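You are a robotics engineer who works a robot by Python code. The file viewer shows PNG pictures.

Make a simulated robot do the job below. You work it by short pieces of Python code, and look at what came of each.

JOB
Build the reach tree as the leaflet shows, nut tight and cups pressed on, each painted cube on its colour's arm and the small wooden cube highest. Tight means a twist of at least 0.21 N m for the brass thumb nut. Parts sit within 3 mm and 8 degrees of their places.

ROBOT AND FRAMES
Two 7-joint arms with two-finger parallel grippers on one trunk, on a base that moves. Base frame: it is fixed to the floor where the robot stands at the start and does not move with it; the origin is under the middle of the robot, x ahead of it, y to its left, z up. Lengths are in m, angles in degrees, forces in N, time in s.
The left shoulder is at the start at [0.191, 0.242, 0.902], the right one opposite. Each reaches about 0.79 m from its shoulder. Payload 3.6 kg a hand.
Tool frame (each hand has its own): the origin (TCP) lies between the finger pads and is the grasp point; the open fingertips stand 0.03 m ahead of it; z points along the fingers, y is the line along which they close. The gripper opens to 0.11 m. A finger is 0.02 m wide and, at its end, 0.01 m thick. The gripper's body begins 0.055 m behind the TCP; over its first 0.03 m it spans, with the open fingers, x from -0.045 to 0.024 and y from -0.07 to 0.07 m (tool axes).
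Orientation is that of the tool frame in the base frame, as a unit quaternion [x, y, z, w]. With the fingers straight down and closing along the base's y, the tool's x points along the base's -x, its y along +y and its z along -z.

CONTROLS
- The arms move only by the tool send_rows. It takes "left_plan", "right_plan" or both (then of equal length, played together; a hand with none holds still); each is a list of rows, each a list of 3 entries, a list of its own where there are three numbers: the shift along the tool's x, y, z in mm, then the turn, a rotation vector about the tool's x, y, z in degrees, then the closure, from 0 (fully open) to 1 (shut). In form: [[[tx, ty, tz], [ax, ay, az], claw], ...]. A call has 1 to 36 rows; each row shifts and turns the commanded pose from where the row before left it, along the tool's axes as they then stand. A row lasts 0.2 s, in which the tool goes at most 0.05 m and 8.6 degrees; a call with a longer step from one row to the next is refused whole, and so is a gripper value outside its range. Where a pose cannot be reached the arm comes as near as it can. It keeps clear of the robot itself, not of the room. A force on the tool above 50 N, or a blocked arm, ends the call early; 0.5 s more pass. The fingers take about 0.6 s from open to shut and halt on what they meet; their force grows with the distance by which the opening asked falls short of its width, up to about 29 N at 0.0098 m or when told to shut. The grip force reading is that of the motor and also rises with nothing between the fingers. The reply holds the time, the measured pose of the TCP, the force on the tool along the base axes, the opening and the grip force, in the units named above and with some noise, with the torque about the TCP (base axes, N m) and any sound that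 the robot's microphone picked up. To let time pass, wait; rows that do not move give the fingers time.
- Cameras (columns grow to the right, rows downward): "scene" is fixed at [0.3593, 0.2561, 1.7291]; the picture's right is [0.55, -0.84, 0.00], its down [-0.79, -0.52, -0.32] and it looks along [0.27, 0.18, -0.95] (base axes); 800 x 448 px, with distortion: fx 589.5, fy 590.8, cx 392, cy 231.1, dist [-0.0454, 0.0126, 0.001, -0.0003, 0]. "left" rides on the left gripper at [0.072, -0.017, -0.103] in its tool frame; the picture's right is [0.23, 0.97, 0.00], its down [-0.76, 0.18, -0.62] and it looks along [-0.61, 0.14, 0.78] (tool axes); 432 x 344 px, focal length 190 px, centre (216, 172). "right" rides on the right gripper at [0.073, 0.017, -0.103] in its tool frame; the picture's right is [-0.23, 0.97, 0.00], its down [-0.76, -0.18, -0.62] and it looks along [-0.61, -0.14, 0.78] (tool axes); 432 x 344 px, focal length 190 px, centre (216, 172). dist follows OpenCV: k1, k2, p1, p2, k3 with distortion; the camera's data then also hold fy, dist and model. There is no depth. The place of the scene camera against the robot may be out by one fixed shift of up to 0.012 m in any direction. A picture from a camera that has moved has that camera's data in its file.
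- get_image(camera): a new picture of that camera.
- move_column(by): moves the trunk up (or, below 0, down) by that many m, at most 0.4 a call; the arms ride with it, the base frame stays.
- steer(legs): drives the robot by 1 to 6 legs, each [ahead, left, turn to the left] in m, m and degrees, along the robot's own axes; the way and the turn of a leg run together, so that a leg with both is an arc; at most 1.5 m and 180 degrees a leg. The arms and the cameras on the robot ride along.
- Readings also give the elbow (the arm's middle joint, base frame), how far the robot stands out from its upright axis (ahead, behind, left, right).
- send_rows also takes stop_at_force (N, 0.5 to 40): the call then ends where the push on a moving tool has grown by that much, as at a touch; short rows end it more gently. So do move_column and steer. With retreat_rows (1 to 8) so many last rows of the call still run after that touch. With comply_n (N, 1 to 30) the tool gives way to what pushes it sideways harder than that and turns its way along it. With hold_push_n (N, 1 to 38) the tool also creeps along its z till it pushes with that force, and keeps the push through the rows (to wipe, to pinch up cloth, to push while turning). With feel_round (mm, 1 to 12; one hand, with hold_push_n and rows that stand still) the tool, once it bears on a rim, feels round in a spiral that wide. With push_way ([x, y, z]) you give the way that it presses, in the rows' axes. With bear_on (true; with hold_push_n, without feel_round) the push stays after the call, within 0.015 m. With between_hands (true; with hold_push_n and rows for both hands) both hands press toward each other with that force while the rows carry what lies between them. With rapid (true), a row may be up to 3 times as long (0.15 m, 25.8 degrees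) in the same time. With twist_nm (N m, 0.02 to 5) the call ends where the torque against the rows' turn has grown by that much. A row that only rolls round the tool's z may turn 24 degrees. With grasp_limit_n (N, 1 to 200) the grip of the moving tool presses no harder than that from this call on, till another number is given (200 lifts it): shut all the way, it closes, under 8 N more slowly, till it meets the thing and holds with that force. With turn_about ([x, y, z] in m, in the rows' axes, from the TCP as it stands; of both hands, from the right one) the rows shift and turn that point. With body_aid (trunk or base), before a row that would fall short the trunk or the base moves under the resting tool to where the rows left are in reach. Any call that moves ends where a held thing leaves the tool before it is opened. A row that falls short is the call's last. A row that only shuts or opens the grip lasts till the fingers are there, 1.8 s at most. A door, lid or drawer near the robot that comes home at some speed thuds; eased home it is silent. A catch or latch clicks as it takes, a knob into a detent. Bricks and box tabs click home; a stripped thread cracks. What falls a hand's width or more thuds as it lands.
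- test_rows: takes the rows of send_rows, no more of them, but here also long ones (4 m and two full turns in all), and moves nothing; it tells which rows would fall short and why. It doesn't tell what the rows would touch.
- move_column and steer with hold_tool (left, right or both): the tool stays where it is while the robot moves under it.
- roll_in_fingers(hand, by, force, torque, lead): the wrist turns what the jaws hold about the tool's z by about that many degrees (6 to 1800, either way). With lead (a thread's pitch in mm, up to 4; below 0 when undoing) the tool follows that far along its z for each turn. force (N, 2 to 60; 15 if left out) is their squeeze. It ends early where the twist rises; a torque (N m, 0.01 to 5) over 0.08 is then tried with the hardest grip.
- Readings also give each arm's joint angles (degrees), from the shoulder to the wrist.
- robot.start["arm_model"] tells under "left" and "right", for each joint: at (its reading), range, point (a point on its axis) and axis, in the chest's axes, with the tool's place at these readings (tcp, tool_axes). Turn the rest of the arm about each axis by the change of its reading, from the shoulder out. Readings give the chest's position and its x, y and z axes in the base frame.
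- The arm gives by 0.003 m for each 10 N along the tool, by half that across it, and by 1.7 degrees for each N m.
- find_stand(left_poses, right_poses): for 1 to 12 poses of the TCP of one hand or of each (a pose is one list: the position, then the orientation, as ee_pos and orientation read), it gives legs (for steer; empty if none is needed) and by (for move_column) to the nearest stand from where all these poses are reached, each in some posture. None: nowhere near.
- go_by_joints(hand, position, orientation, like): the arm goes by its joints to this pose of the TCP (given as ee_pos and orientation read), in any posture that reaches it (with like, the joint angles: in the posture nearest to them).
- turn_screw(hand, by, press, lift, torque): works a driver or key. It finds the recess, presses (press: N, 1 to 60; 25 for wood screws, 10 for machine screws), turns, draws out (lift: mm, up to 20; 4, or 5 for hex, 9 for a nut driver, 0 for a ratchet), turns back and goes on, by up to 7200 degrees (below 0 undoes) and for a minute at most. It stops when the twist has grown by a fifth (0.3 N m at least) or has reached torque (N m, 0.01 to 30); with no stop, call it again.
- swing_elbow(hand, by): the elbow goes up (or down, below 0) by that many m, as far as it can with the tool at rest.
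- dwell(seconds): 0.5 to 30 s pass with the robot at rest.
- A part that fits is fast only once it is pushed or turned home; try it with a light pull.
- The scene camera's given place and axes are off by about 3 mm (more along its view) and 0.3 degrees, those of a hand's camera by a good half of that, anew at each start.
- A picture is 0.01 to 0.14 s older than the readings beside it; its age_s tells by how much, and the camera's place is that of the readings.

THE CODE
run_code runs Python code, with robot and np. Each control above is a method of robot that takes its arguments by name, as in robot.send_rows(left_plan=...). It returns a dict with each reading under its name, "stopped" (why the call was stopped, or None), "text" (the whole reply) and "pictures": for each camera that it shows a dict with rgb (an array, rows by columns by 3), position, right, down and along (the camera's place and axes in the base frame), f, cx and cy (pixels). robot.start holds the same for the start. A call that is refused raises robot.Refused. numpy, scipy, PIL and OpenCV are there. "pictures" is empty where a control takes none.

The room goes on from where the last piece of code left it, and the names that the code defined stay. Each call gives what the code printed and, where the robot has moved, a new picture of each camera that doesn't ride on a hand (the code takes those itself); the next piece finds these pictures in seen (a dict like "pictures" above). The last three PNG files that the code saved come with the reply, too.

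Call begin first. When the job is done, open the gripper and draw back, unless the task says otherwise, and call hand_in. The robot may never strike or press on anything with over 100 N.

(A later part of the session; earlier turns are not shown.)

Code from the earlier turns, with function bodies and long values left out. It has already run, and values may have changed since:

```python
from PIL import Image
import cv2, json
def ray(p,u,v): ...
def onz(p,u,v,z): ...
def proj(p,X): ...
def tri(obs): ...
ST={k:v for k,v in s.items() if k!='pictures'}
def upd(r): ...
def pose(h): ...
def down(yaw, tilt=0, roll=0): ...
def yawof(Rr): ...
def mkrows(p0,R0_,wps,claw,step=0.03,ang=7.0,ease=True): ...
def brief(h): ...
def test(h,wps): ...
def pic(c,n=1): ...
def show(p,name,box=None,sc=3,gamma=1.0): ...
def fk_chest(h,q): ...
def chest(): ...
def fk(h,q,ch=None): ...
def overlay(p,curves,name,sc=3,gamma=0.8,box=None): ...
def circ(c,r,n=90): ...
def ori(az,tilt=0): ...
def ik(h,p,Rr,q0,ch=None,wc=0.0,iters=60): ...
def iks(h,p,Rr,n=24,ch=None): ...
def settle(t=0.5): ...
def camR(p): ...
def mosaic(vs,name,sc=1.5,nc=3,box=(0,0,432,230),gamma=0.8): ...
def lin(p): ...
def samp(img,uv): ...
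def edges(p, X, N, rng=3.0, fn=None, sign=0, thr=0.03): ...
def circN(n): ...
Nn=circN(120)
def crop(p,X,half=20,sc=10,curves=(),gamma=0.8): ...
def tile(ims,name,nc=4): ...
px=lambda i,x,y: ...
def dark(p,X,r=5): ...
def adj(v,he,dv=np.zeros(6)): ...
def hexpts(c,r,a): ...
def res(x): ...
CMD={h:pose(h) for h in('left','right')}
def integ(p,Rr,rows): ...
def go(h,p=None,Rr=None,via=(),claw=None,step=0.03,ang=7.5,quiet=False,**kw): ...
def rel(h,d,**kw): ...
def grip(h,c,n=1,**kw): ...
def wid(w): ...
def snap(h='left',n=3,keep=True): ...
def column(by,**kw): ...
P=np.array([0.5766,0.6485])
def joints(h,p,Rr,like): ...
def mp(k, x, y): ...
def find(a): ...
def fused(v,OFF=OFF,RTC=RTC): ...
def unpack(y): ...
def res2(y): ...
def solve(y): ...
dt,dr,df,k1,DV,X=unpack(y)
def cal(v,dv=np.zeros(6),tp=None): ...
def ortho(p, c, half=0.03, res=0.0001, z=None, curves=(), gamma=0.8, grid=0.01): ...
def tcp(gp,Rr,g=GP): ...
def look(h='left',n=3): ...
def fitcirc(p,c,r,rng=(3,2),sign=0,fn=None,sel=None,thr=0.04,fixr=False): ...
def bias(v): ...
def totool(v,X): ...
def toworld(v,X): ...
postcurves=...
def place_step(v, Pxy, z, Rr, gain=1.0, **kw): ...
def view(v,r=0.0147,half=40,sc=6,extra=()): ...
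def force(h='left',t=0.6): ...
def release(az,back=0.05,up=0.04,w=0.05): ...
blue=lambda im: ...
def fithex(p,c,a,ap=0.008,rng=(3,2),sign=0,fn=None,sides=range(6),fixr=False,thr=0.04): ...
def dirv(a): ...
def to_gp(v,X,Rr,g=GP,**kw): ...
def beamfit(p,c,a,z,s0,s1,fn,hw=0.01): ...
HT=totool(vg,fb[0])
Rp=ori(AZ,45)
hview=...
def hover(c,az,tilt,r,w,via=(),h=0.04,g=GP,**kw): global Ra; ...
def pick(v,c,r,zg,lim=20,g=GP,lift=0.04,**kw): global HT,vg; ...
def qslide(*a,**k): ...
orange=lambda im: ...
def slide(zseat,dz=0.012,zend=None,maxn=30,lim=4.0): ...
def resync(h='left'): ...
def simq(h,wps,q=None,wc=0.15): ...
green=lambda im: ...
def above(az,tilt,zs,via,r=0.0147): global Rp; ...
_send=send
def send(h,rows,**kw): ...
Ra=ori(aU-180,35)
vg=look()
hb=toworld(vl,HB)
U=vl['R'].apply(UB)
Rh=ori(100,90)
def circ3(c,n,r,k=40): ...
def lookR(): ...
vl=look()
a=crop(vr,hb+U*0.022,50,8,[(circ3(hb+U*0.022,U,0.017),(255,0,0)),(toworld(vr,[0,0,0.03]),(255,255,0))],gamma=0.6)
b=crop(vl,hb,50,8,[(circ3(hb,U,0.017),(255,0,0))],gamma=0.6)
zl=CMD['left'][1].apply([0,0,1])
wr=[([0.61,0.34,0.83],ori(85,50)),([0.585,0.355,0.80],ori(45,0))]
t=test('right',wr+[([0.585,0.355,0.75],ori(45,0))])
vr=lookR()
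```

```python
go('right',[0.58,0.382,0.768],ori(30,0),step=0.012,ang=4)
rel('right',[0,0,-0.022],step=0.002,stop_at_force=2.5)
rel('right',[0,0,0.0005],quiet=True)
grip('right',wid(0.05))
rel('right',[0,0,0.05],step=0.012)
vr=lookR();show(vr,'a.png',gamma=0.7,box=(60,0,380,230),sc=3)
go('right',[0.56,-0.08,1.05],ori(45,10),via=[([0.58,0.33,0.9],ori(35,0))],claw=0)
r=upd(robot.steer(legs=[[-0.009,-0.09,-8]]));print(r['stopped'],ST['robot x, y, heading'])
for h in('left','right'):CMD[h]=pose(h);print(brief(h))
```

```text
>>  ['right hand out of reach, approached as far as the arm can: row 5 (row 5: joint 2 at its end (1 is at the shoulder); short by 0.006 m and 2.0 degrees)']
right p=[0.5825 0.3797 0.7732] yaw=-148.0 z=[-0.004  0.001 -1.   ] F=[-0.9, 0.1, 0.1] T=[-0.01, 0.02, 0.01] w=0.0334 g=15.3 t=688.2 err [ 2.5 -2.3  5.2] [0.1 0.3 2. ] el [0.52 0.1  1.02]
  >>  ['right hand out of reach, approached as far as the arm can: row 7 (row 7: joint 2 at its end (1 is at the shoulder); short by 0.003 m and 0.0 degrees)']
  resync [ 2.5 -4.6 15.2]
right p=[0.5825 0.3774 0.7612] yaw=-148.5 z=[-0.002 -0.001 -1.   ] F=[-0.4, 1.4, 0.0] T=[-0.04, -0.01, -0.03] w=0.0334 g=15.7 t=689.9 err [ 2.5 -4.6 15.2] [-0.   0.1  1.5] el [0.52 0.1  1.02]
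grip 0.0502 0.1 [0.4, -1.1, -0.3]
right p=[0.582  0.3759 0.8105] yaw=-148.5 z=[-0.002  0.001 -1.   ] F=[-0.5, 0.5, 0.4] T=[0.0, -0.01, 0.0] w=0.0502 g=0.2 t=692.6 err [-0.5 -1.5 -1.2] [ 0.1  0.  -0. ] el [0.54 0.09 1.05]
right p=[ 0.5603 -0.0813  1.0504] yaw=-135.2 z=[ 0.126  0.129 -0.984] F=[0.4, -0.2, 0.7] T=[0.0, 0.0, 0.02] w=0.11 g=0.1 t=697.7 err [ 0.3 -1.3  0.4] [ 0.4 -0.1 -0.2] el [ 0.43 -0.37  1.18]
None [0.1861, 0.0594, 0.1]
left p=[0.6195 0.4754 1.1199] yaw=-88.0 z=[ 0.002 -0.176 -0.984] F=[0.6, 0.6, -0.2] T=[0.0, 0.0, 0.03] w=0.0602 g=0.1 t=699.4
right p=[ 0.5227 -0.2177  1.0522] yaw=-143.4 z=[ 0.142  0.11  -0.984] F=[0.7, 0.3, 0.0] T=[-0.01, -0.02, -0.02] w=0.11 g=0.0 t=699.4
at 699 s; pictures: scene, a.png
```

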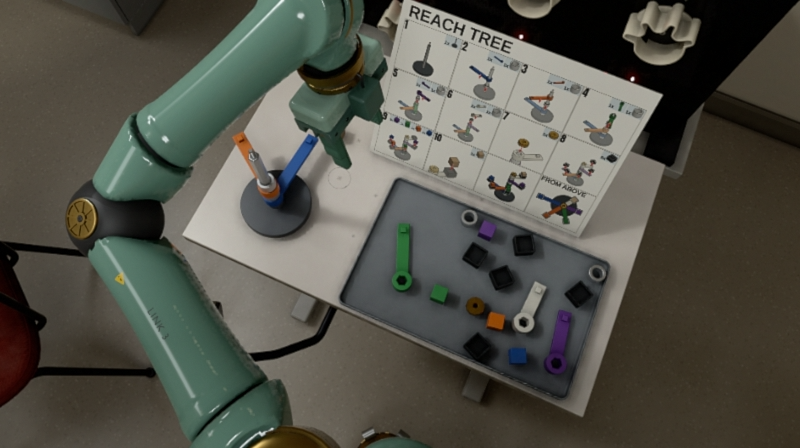

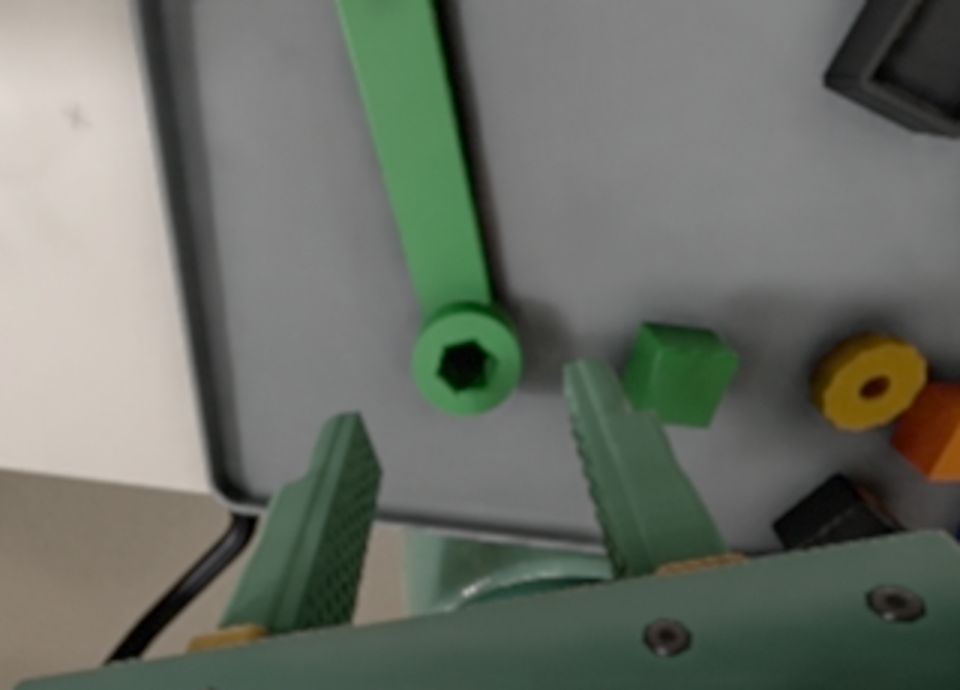

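```python
def send(h,rows,ok_short=False,**kw):
    r=_send(h,rows,**kw)
    if r['stopped'] and 'as much as was asked' not in r['stopped'] and 'twist_nm' not in kw and 'hold_push_n' not in kw: raise Exception('stopped: '+r['stopped'])
    if 'out of reach' in r['text'] and not ok_short: raise Exception('short')
    return r
resync()
cG=np.array([0.5835,0.378,0.744])
v,f=hover(cG,12,45,0.017,0.046,via=[(tcp([0.63,0.45,0.98],ori(50,30)),ori(50,30)),(tcp([0.60,0.39,0.86],ori(12,45)),ori(12,45))],sign=-1,rng=(6,3,2),fn=green)
f=fitcirc(v,f[0],0.017,sign=-1);ab=beamfit(v,f[0],31,0.73,0.025,0.085,green);print(f,fithex(v,f[0],ab[0],sign=1),ab)
for Xd in X[-4:-1]:
    d=dark(v,Xd,4)
    if d is not None:print('dot shift',(onz(v,*d,Xd[2])-Xd)*1000)
Rq=ori(105,45)
print(test('left',[(tcp(cG,Ra),Ra),(tcp([0.62,0.43,0.91],ori(30,45)),ori(30,45)),(tcp([0.63,0.54,0.99],ori(60,45)),ori(60,45)),(tcp([*P,0.99],Rq),Rq),(tcp([*P,0.85],Rq),Rq)]))
```

```text
left p=[0.5688 0.3748 0.7986] yaw=-168.2 z=[ 0.695  0.149 -0.703] F=[-0.5, -0.1, -0.4] T=[0.0, 0.01, -0.03] w=0.0464 g=0.1 t=704.3 err [-0.9 -0.3  0.5] [ 0.4 -0.3 -0.2] el [0.33 0.59 1.05]
(array([0.5789, 0.3761, 0.744 ]), np.float64(0.016991631748793482), 97, 0.17) [36.8, 70.9, -80.6, 133.9, 15.2, -84.5, -56.1]
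(array([0.5792, 0.376 , 0.744 ]), np.float64(0.01688745698089912), 62, 0.15) (array([0.5793, 0.3761, 0.744 ]), np.float64(0.00876), np.float64(32.1), 45, 0.09) (np.float64(31.1), np.float64(0.0111), 40)
every row is in reach
at 705 s; pictures: scene, b.png
```

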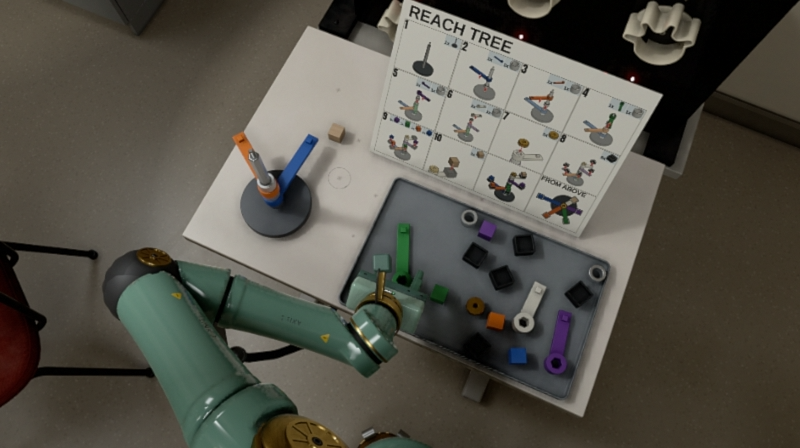

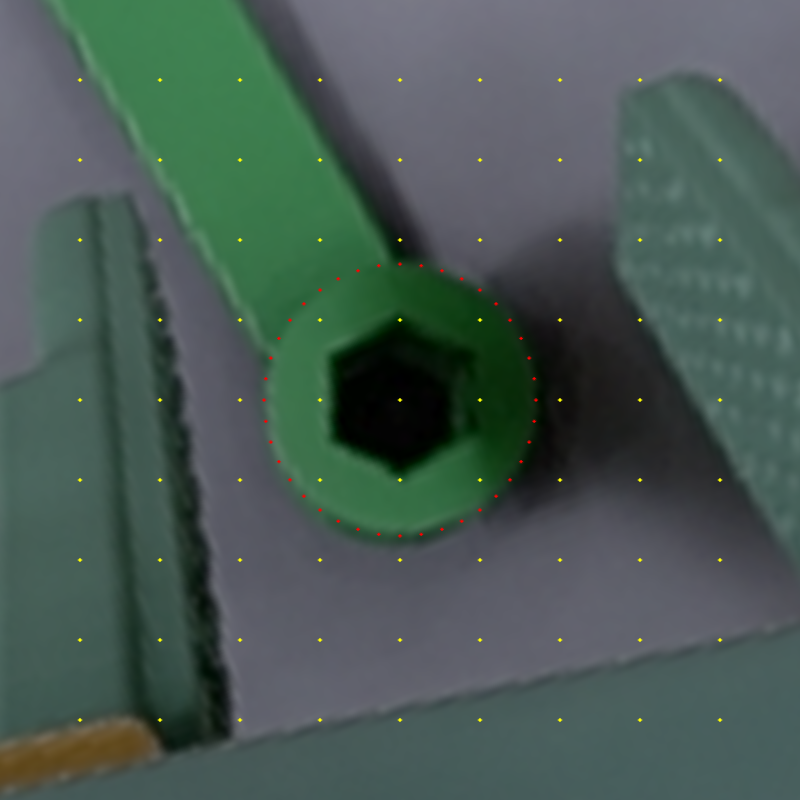

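```python
Rq=ori(121,45);R2_=ori(27,45)
t=test('left',[(tcp(cG,R2_),R2_),(tcp([0.62,0.43,0.91],ori(40,45)),ori(40,45)),(tcp([0.66,0.55,0.99],ori(70,45)),ori(70,45)),(tcp([*P,0.99],Rq),Rq),(tcp([*P,0.85],Rq),Rq)]);print(t)
assert 'every' in t
v,f=hover(f[0],27,45,0.017,0.046,sign=-1)
f,a=pick(v,f[0],0.017,0.7400,lim=20,sign=-1)
ab=beamfit(vg,f[0],31,0.73,0.025,0.085,green);fh=fithex(vg,f[0],31,sign=1);DA=ab[0]-(yawof(vg['R'])+180);print(ab,DA,fh)
rel('left',[0,0,0.02],step=0.006)
v1=look();settle(5);v2=look()
tile([cv2.resize(q['rgb'][0:200,140:300],None,fx=4,fy=4,interpolation=cv2.INTER_CUBIC) for q in(vg,v1,v2)],'a.png',3)
```

```text
every row is in reach
left p=[0.5671 0.3687 0.798 ] yaw=-153.3 z=[ 0.632  0.319 -0.706] F=[-1.0, -0.1, -1.5] T=[-0.01, 0.02, 0.01] w=0.0464 g=0.0 t=705.8 err [ 0.5 -0.9 -0.1] [ 0.1 -0.  -0.3] el [0.34 0.57 1.01]
(array([0.5798, 0.3748, 0.744 ]), np.float64(0.01691833204181647), 72, 0.1) [33.3, 62.6, -75.0, 133.3, 27.3, -106.5, -41.5]
[0.5802 0.3775 0.7516]
at [0.5798 0.374  0.7414] [-1.1  0.8  0.1]
grip 0.0333 19.4 [0.0, 0.5, 1.1]
(array([0.5799, 0.3744, 0.744 ]), np.float64(0.01690750761010515), 54, 0.16) HT [0.002  0.0001 0.0184]
(np.float64(32.0), np.float64(0.0111), 40) 4.874827867928303 (array([0.5797, 0.375 , 0.744 ]), np.float64(0.00856), np.float64(33.7), 45, 0.09)
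left p=[0.5673 0.3671 0.7749] yaw=-152.9 z=[ 0.629  0.324 -0.707] F=[0.2, 0.1, -1.2] T=[-0.02, 0.03, 0.03] w=0.0333 g=19.6 t=714.2 err [ 0.3 -0.4 -0. ] [0.2 0.  0.1] el [0.35 0.57 1.  ]
at 720 s; pictures: scene, b.png, a.png
```

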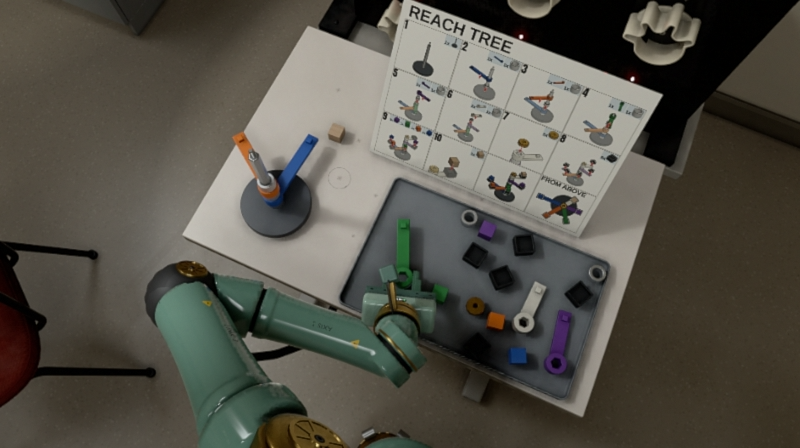

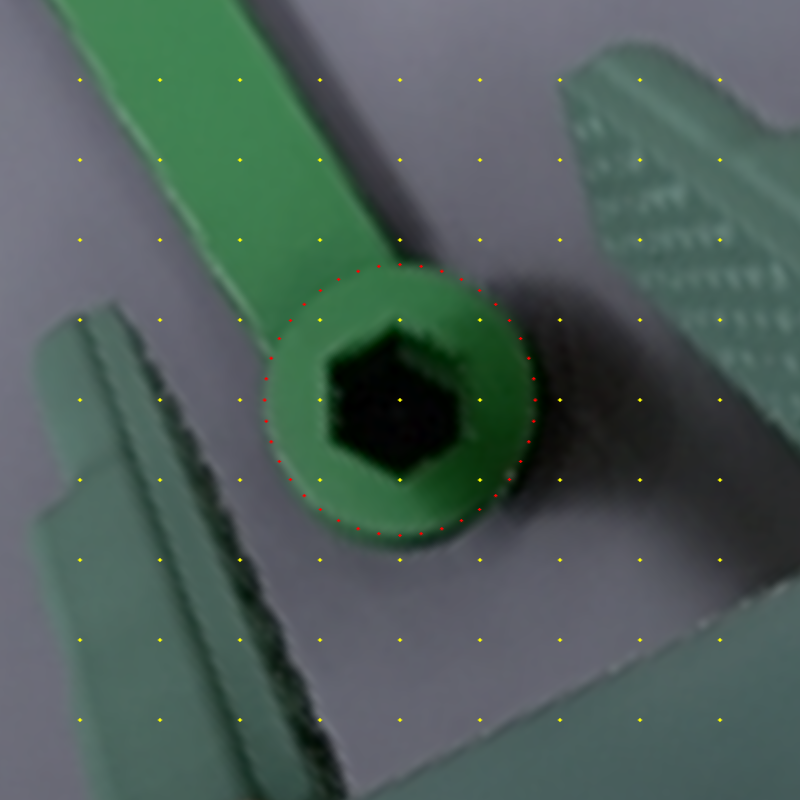

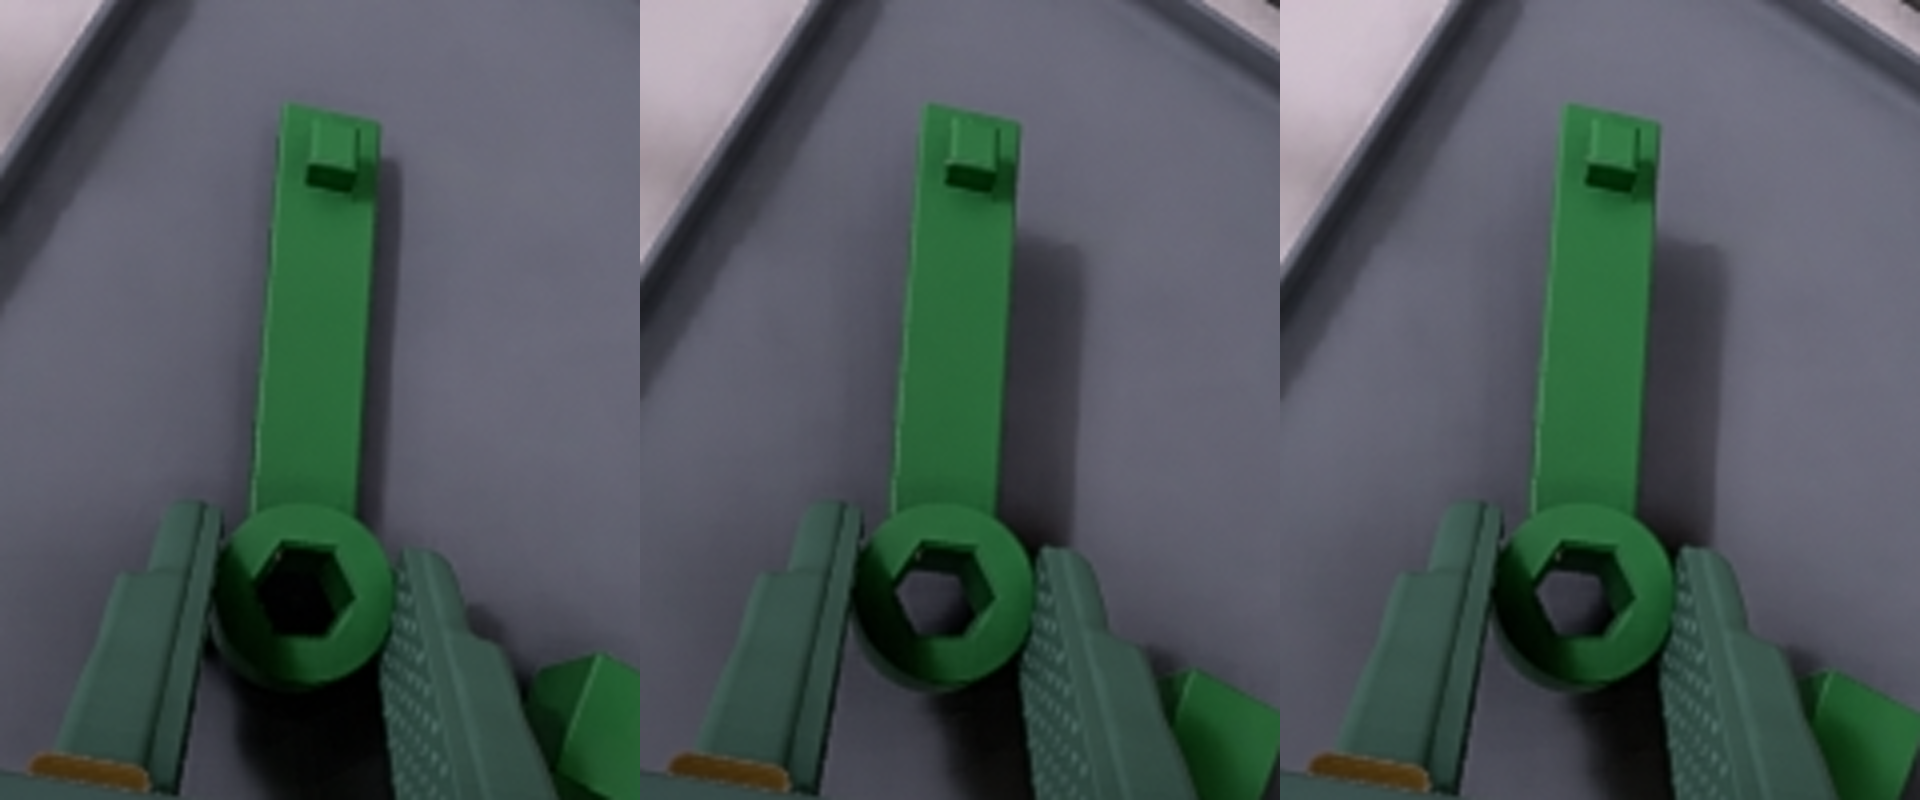

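```python
go('left',tcp([0.63,0.42,0.80],ori(35,45)),ori(35,45),step=0.012,ang=3)
go('left',tcp([0.65,0.50,0.97],ori(55,45)),ori(55,45),step=0.015,ang=3)
go('left',tcp([0.645,0.60,0.985],ori(90,45)),ori(90,45),step=0.015,ang=3)
v=look()
def vis(v,X,mask):
    uv=np.round(proj(v,X)).astype(int);ok=(uv[:,0]>2)&(uv[:,0]<429)&(uv[:,1]>2)&(uv[:,1]<341)
    return ok&(mask[np.clip(uv[:,1],0,343),np.clip(uv[:,0],0,431)]>0)
gmh=np.full((344,432),255,np.uint8)
cv2.fillPoly(gmh,[np.int32([(0,225),(60,176),(150,186),(178,118),(262,128),(290,208),(370,222),(432,300),(432,344),(0,344)])],0)
def fitdisc(v,mask=gmh):
    return fitcirc(v,[*P,0.736],0.065,sign=1,thr=0.12,sel=vis(v,np.array([*P,0.736])+0.065*Nn,mask),fixr=True)
print(fitdisc(v))
overlay(v,postcurves(P),'a.png',sc=4,box=(60,0,380,230))
```

```text
left p=[0.6193 0.4118 0.8127] yaw=-145.1 z=[ 0.578  0.404 -0.709] F=[0.3, -1.2, -1.0] T=[-0.04, 0.0, -0.05] w=0.0333 g=19.3 t=722.3 err [ 0.9 -0.1 -1.4] [-0.   0.1 -0.1] el [0.36 0.57 1.03]
left p=[0.6416 0.4889 0.9824] yaw=-125.2 z=[ 0.41   0.578 -0.706] F=[-0.1, 0.7, 0.4] T=[0.0, -0.01, 0.0] w=0.0333 g=19.5 t=725.4 err [-0.3  0.5 -1.7] [ 0.1 -0.1 -0.2] el [0.37 0.59 1.1 ]
left p=[0.6448 0.5861 0.9979] yaw=-90.1 z=[ 0.003  0.708 -0.706] F=[0.3, 0.1, 0.1] T=[-0.04, 0.01, 0.02] w=0.0333 g=19.1 t=728.4 err [-0.2  0.2 -1.2] [ 0.1 -0.1 -0.1] el [0.39 0.59 1.12]
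(array([0.5764, 0.6491, 0.736 ]), np.float64(0.0650000096895996), 42, 0.06)
at 729 s; pictures: scene, a.png
```

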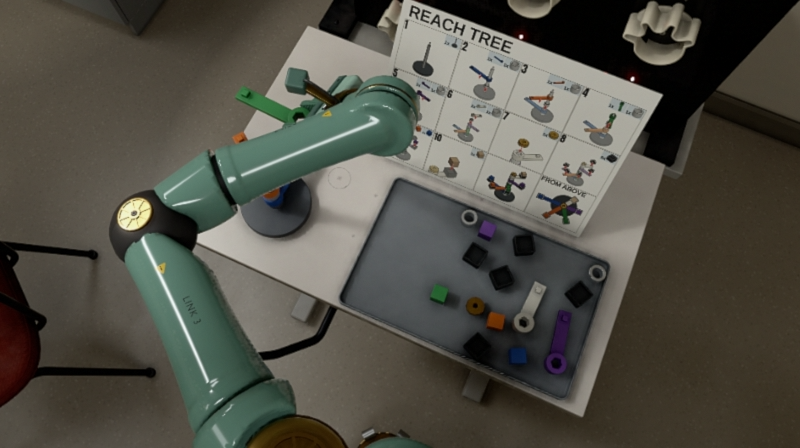

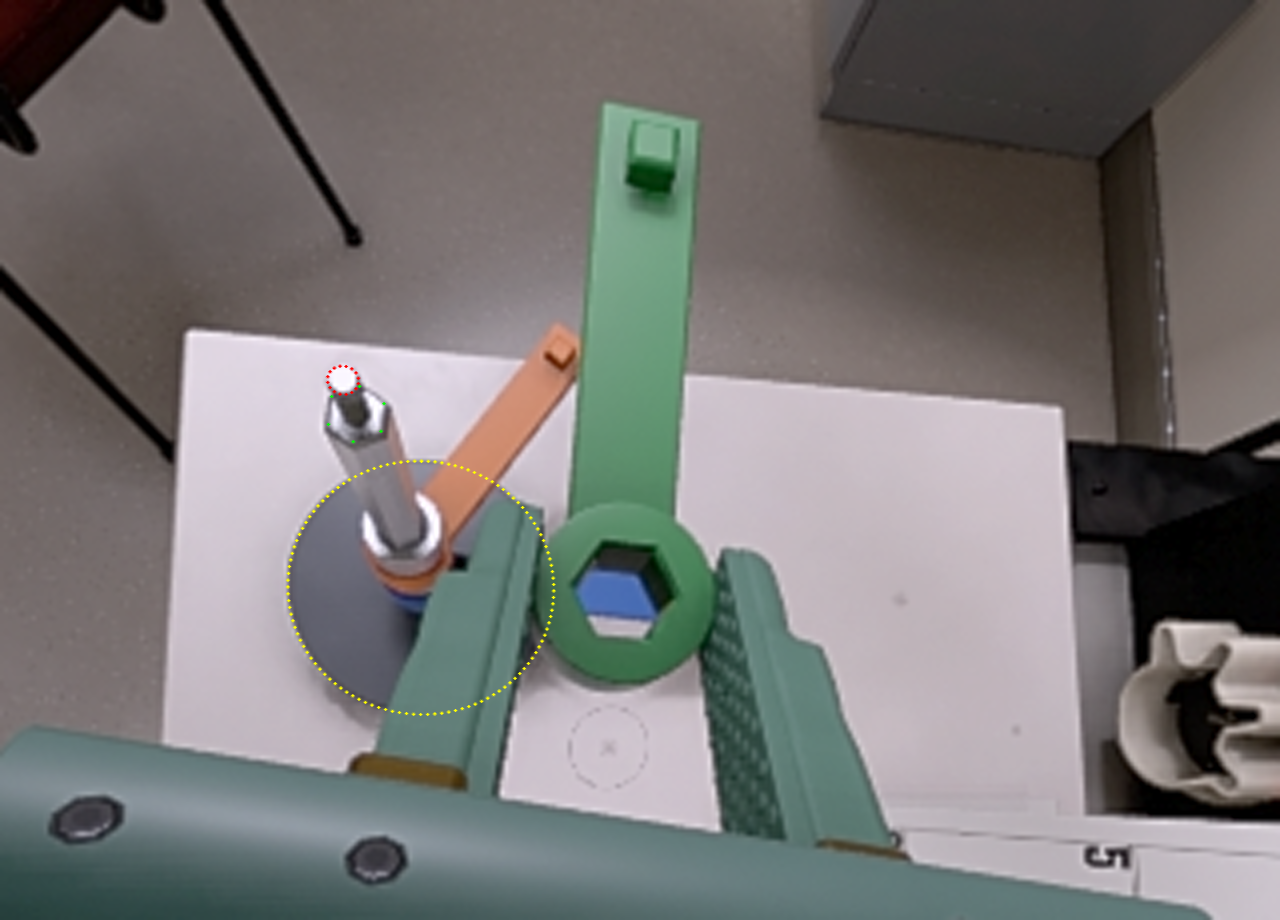

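```python
def above(az,tilt,zs,via,r=0.0147,z0=0.985):
    global Rp
    Rp=ori(az,tilt);wps=list(via)+[(tcp([*P,z0],Rp,HT),Rp)]
    t=test('left',wps)
    if 'every' not in t: print(t);raise Exception('reach')
    go('left',*wps[-1],via=wps[:-1],step=0.015,ang=3.5)
    assert ST['left_gripper_width']>0.02
    v=look(n=1);v,st=place_step(v,P,zs[0],Rp,gain=1.0,step=0.006,stop_at_force=3);ims=[]
    assert not st
    for z in zs[1:]:
        v,st=place_step(v,P,z,Rp,gain=0.6,step=0.002,stop_at_force=2.5);ims.append(view(v,r,40,8))
        if st:break
    print(ST['left_joint angles'],ST['left_elbow'],np.degrees((v['R']*Rp.inv()).as_rotvec()))
    return v,ims
AZ=125.3-DA
v,ims=above(AZ,45,[0.974,0.961,0.952],[],0.017)
tile([ims[0],hview(v)],'a.png',2)
```

```text
left p=[0.5844 0.6367 0.9957] yaw=-59.6 z=[-0.358  0.612 -0.705] F=[0.1, -0.2, -0.4] T=[0.0, -0.03, -0.02] w=0.0333 g=19.0 t=731.3 err [ 0.6  0.7 -0.9] [ 0.1  0.1 -0.1] el [0.38 0.6  1.17]
top [0.576  0.6479 0.9759] off [-0.6 -0.6] F [-0.2, -0.2, -0.8] T [-0.03, -0.01, 0.0] w 0.0333 
top [0.5775 0.6486 0.9606] off [0.9 0.1] F [-0.5, -0.4, 0.3] T [0.0, -0.02, -0.04] w 0.0333 
top [0.5752 0.6487 0.9534] off [-1.4  0.2] F [-0.5, 0.8, -0.4] T [0.01, -0.01, -0.01] w 0.0333 
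[101.6, 74.7, -104.7, 96.4, 121.8, -149.0, 20.4] [0.378, 0.5982, 1.1635] [ 0.2012  0.0694 -0.0387]
at 738 s; pictures: scene, a.png
```

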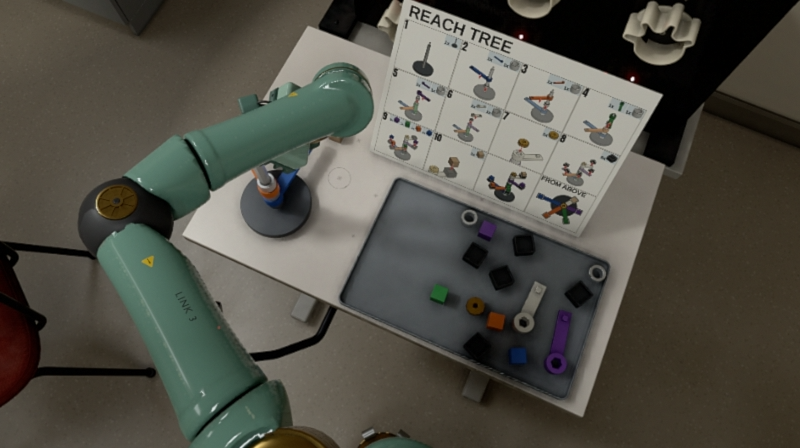

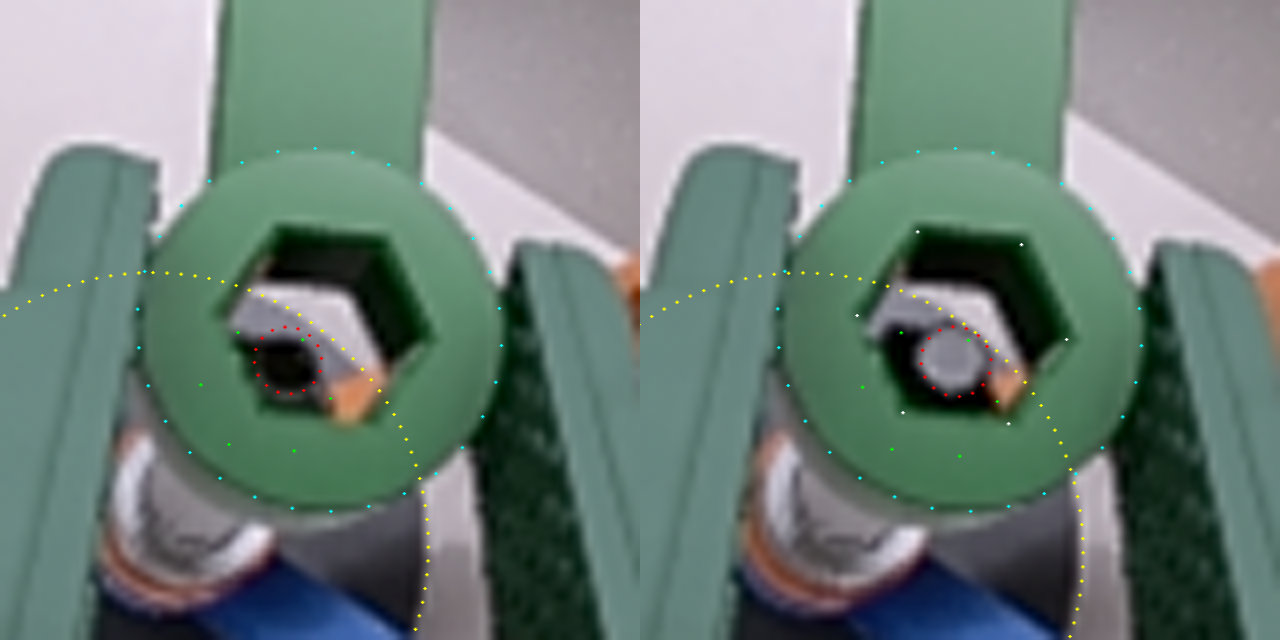

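```python
v,st=place_step(v,P,0.951,Rp,gain=0.7,step=0.002,stop_at_force=2.5)
v,why=qslide(0.852,dz=0.007,zend=0.915,lim=3.0)
if why=='end': v,why=qslide(0.8522)
show(v,'a.png',gamma=0.8,sc=2);print(ST['left_joint angles'],ST['left_elbow'])
```

```text
top [0.5764 0.6477 0.9502] off [-0.2 -0.8] F [0.2, -0.3, -0.6] T [-0.02, 0.03, 0.02] w 0.0333 
9 steps end []
top [0.5764 0.6492 0.9166] off [-0.2  0.7] F [ 0.4 -0.2 -0.9] T [-0.06, -0.04, 0.02]
top [0.5767 0.6483 0.9145] off [ 0.1 -0.2] F [ 1.2  1.4 -1.5] T [-0.05, -0.04, -0.06]
7 steps seated []
top [0.5767 0.6484 0.8532] off [ 0.1 -0.1] F [1.9 1.2 0.5] T [0.04, -0.01, -0.03]
top [0.5766 0.6474 0.8511] off [-0.  -1.1] F [1.  1.8 2.2] T [0.04, 0.01, -0.05]
[85.2, 69.4, -102.6, 88.9, 102.6, -125.9, 9.7] [0.4006, 0.5832, 1.1256]
at 774 s; pictures: scene, a.png
```

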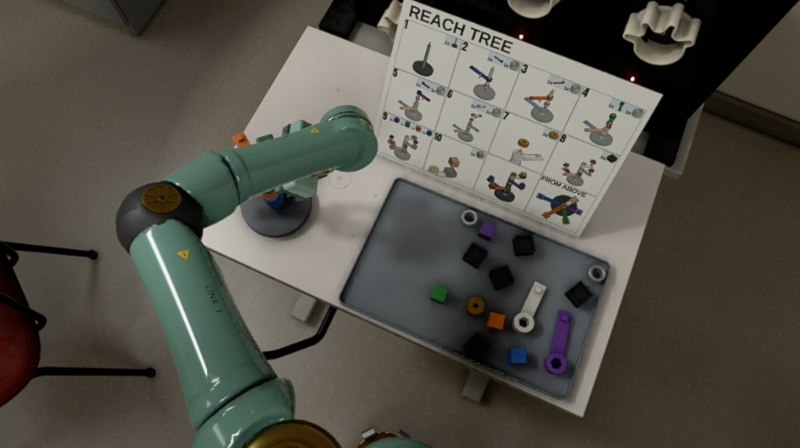

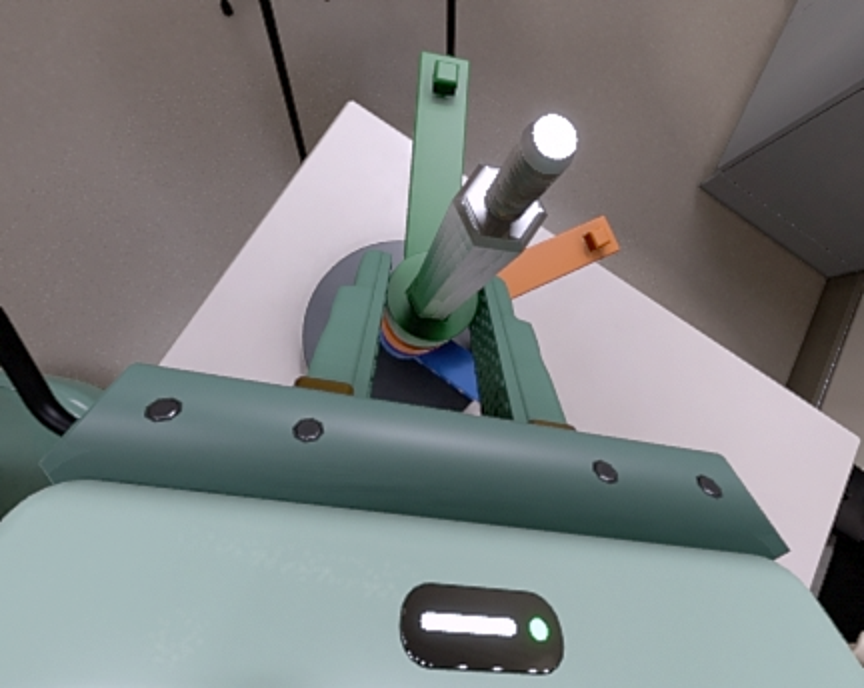

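```python
release(AZ,back=0.06,up=0.05,w=0.055)
v=look();show(v,'a.png',gamma=0.8,box=(60,0,380,230),sc=3)
resync()
cC=np.array([0.7454,0.3377,0.740])
v,f=hover(cC,100,0,0.0147,0.035,via=[(tcp([0.66,0.5,0.92],ori(110,20)),ori(110,20)),(tcp([0.73,0.35,0.84],ori(100,0)),ori(100,0))],h=0.035)
Image.fromarray(ortho(v,[*cC[:2],0.732],0.06,0.00015,curves=[(circ(cC,0.0147,40),(255,0,0))])).save('c.png')
```

```text
grip 0.055 0.2 [0.6, 0.0, 0.2]
left p=[0.7465 0.3396 0.795 ] yaw=-79.9 z=[ 0.001  0.002 -1.   ] F=[-0.3, 0.4, -0.5] T=[0.01, 0.01, 0.01] w=0.0348 g=0.0 t=782.3 err [1.1 1.9 0. ] [ 0.1 -0.1  0.1] el [0.5  0.48 1.06]
(array([0.7461, 0.3378, 0.74  ]), np.float64(0.014793732486730741), 120, 0.16) [73.9, 40.0, -81.8, 75.8, 100.2, -92.0, -16.2]
at 783 s; pictures: scene, a.png, b.png, c.png
```

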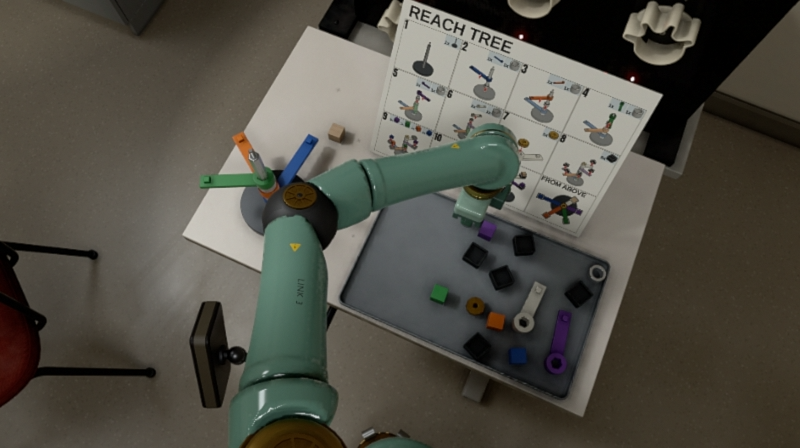

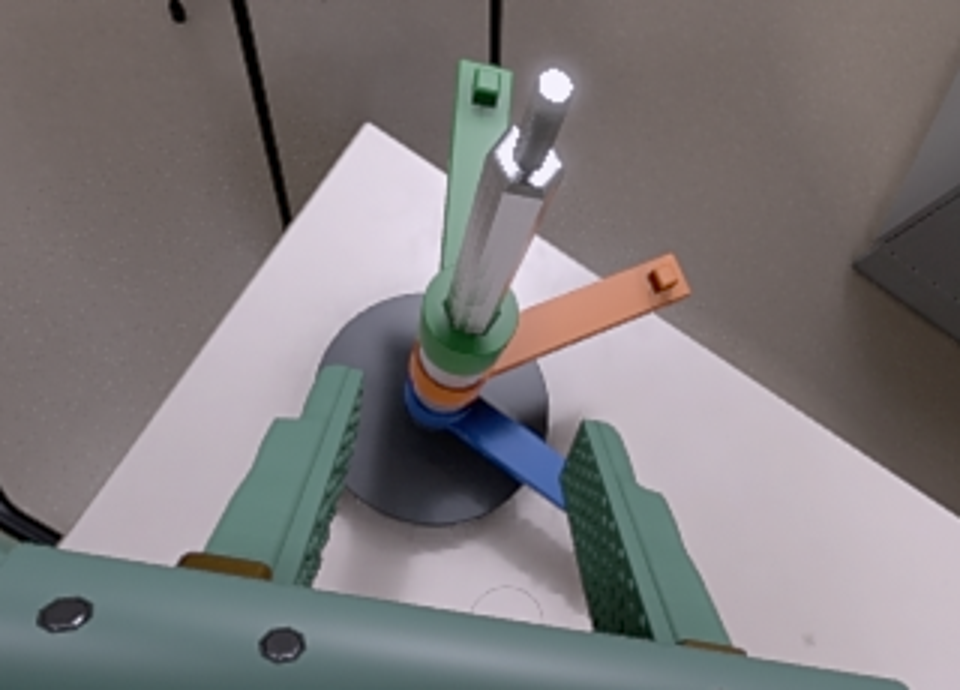

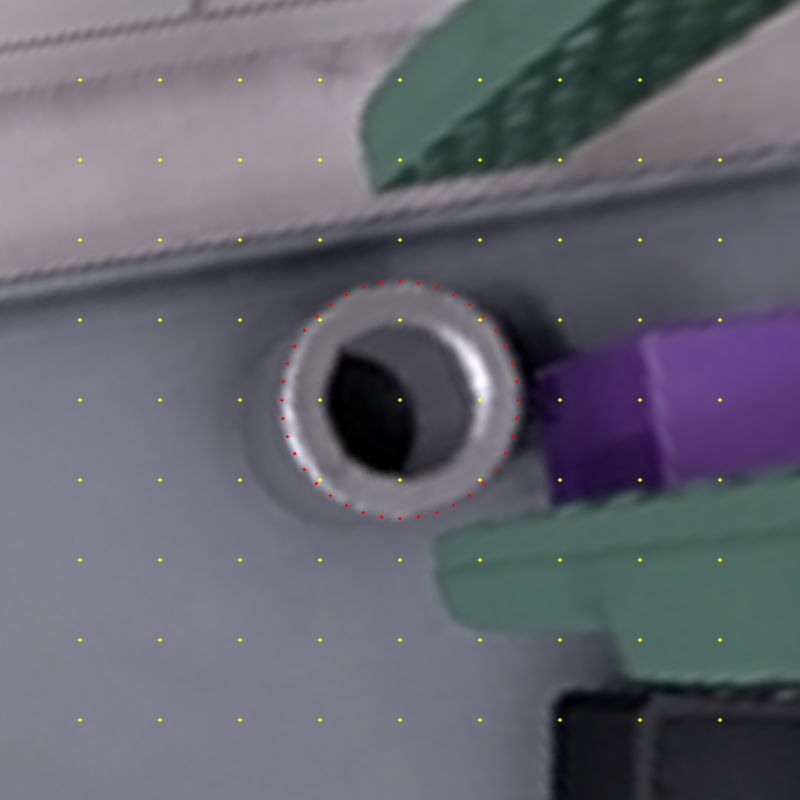

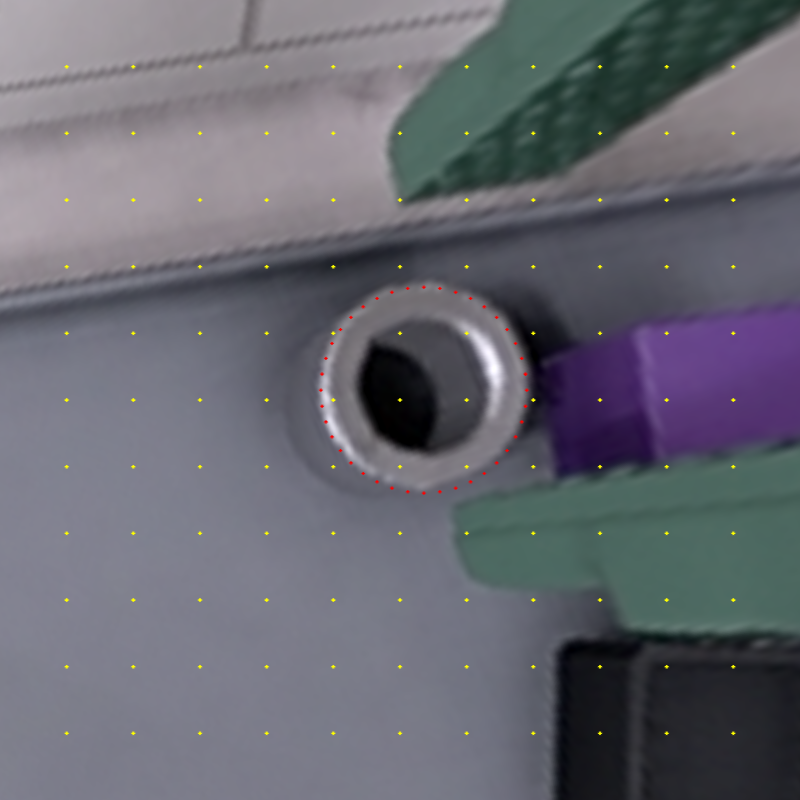

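```python
TIP=np.array([0,0,0.03])
def nip(v,c,dest,zmin=0.7275):
    c=np.array(c)
    to_gp(v,[*c[:2],0.744],Ra,TIP,step=0.006,stop_at_force=3)
    v=look();print(toworld(v,TIP))
    d=np.r_[(c[:2]-toworld(v,TIP)[:2])*0.7,zmin-toworld(v,TIP)[2]]
    r_=rel('left',d,quiet=True,step=0.0015,stop_at_force=2.0)
    v=look();zt=toworld(v,TIP);print('tips at',zt,r_['stopped'] is not None)
    if zt[2]>0.737: raise Exception('high')
    if r_['stopped']: rel('left',[0,0,0.001],quiet=True)
    grip('left',1,grasp_limit_n=10)
    v=look();a=crop(v,c,45,7)[0]
    assert ST['left_gripper_width']>0.026
    rel('left',[0,0,0.003],quiet=True)
    for dd in dest: rel('left',dd,step=0.008,quiet=True,stop_at_force=3)
    rel('left',[0,0,-0.006],step=0.001,stop_at_force=2.0)
    grip('left',wid(0.04))
    rel('left',[0,0,0.03],step=0.01,quiet=True)
    v=look();return v,a
v,a=nip(v,f[0],[dirv(150)*0.02,[-0.05,0.04,0]])
c2=f[0]+dirv(150)*0.02+[-0.05,0.04,0];f=fitcirc(v,c2,0.0147,rng=(5,3,2));print(f)
tile([a,crop(v,f[0],45,7,[(circ(f[0],f[1],30),(255,0,0))])[0]],'a.png',2)
```

```text
[0.7455 0.3358 0.7444]
  >> stopped in row 11 (left hand): the force on the tool changed by as much as was asked;  []
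tips at [0.746  0.3379 0.7338] True
grip 0.0285 7.7 [0.0, 0.7, 1.3]
  >> stopped in row 7 (left hand): the force on the tool changed by as much as was asked;  []
left p=[0.6775 0.387  0.7654] yaw=-79.9 z=[ 0.003  0.003 -1.   ] F=[-1.3, 0.7, 1.7] T=[0.0, 0.04, 0.01] w=0.0284 g=9.0 t=796.4 err [-0.7  0.2  3.4] [ 0.2 -0.1  0.1] el [0.45 0.54 1.06]
grip 0.0404 0.1 [-1.2, 0.0, 0.1]
(array([0.6792, 0.3905, 0.74  ]), np.float64(0.012058438255885807), 112, 0.37)
at 799 s; pictures: scene, a.png
```

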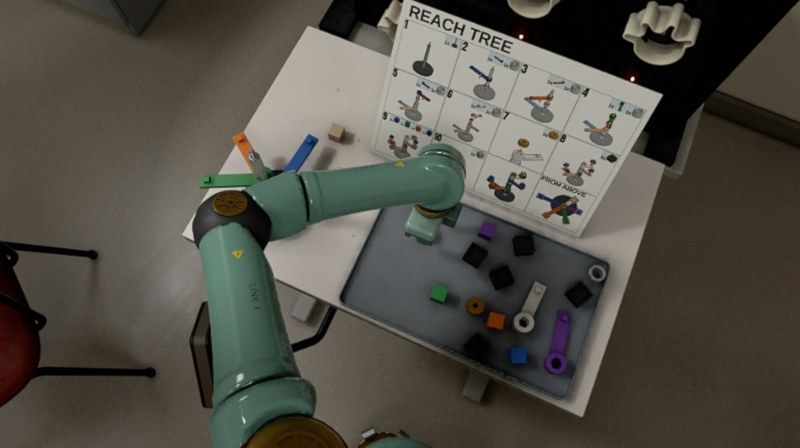

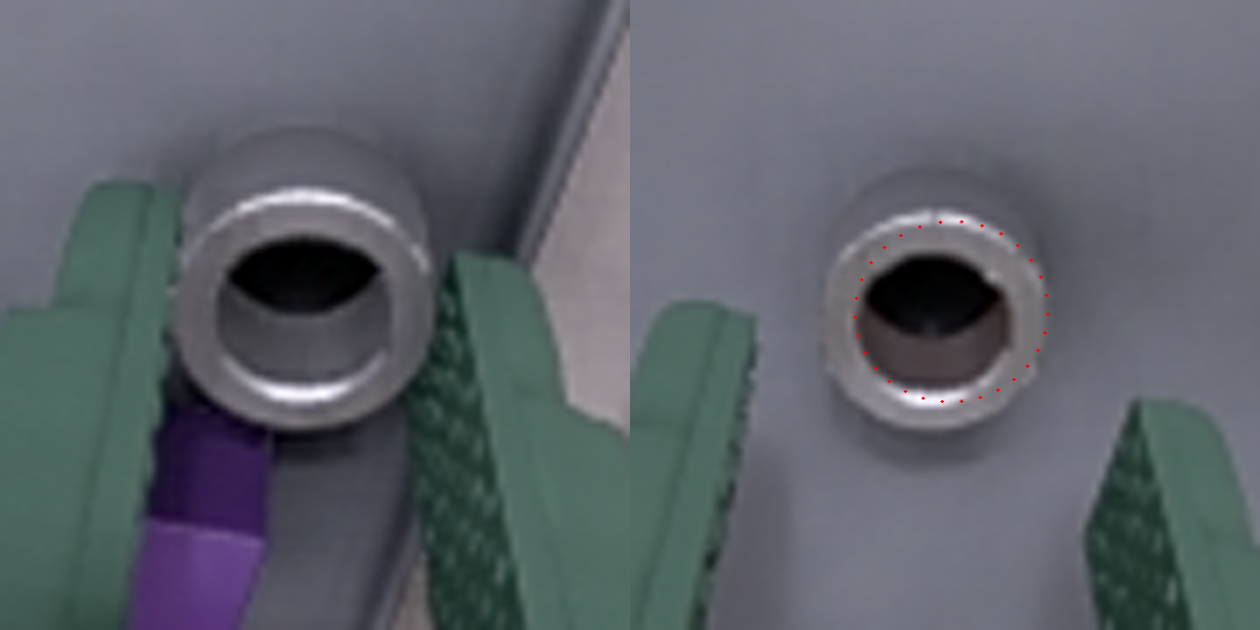

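```python
v,f=hover([0.6775,0.387,0.740],10,45,0.0147,0.04,via=[(tcp([0.6775,0.387,0.81],ori(60,25)),ori(60,25))],sign=-1)
assert abs(f[1]-0.0147)<0.0005
f,a=pick(v,f[0],0.0147,0.7398,sign=-1)
rel('left',[0,0,0.04],step=0.012)
assert 0.027<ST['left_gripper_width']<0.030
v,ims=above(40,45,[0.968,0.956,0.948],[(tcp([0.65,0.46,0.91],ori(25,45)),ori(25,45)),(tcp([0.61,0.56,0.985],ori(40,45)),ori(40,45))])
tile([a]+ims,'a.png',3)
```

```text
left p=[0.6627 0.3849 0.7927] yaw=-170.0 z=[ 0.696  0.123 -0.707] F=[0.4, -1.8, -0.8] T=[-0.01, 0.01, 0.0] w=0.0404 g=0.0 t=802.5 err [-0.9  0.4 -1.4] [-0.1  0.   0. ] el [0.39 0.57 1.07]
(array([0.6782, 0.3888, 0.74  ]), np.float64(0.014676543810596654), 111, 0.16) [64.1, 65.1, -98.4, 118.5, 22.7, -70.7, -61.7]
[0.679  0.3874 0.7517]
at [0.6782 0.3897 0.7382] [-0.8  0.1 -0.7]
grip 0.028 19.0 [-1.1, -0.6, 1.9]
(array([0.6775, 0.3897, 0.74  ]), np.float64(0.01465006753609481), 94, 0.14) HT [0.0003 0.0001 0.0194]
left p=[0.6653 0.3854 0.7943] yaw=-170.0 z=[ 0.698  0.124 -0.706] F=[0.5, 1.0, -0.1] T=[0.01, 0.04, 0.04] w=0.028 g=18.8 t=810.9 err [ 1.1 -0.4 -0.7] [ 0.1 -0.1 -0. ] el [0.4  0.57 1.07]
left p=[0.5651 0.6391 0.9975] yaw=-140.1 z=[ 0.543  0.449 -0.71 ] F=[0.3, 0.1, 0.0] T=[0.03, 0.01, 0.01] w=0.028 g=18.3 t=817.1 err [-0.8 -0.5 -1.1] [-0.3 -0.  -0.1] el [0.18 0.6  1.19]
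top [0.5755 0.6488 0.9663] off [-1.1  0.3] F [0.1, 0.5, 0.2] T [0.0, 0.01, 0.0] w 0.028 
top [0.5759 0.6494 0.9566] off [-0.7  0.9] F [-0.1, -0.4, -0.4] T [0.01, -0.02, -0.02] w 0.028 
top [0.577  0.6481 0.9474] off [ 0.4 -0.4] F [0.3, 0.4, 0.8] T [0.01, -0.03, 0.03] w 0.028 
[82.0, 110.2, -91.4, 126.4, 54.6, -63.5, -83.4] [0.1931, 0.6061, 1.1868] [-0.3038 -0.0282 -0.0988]
at 824 s; pictures: scene, b.png, a.png
```

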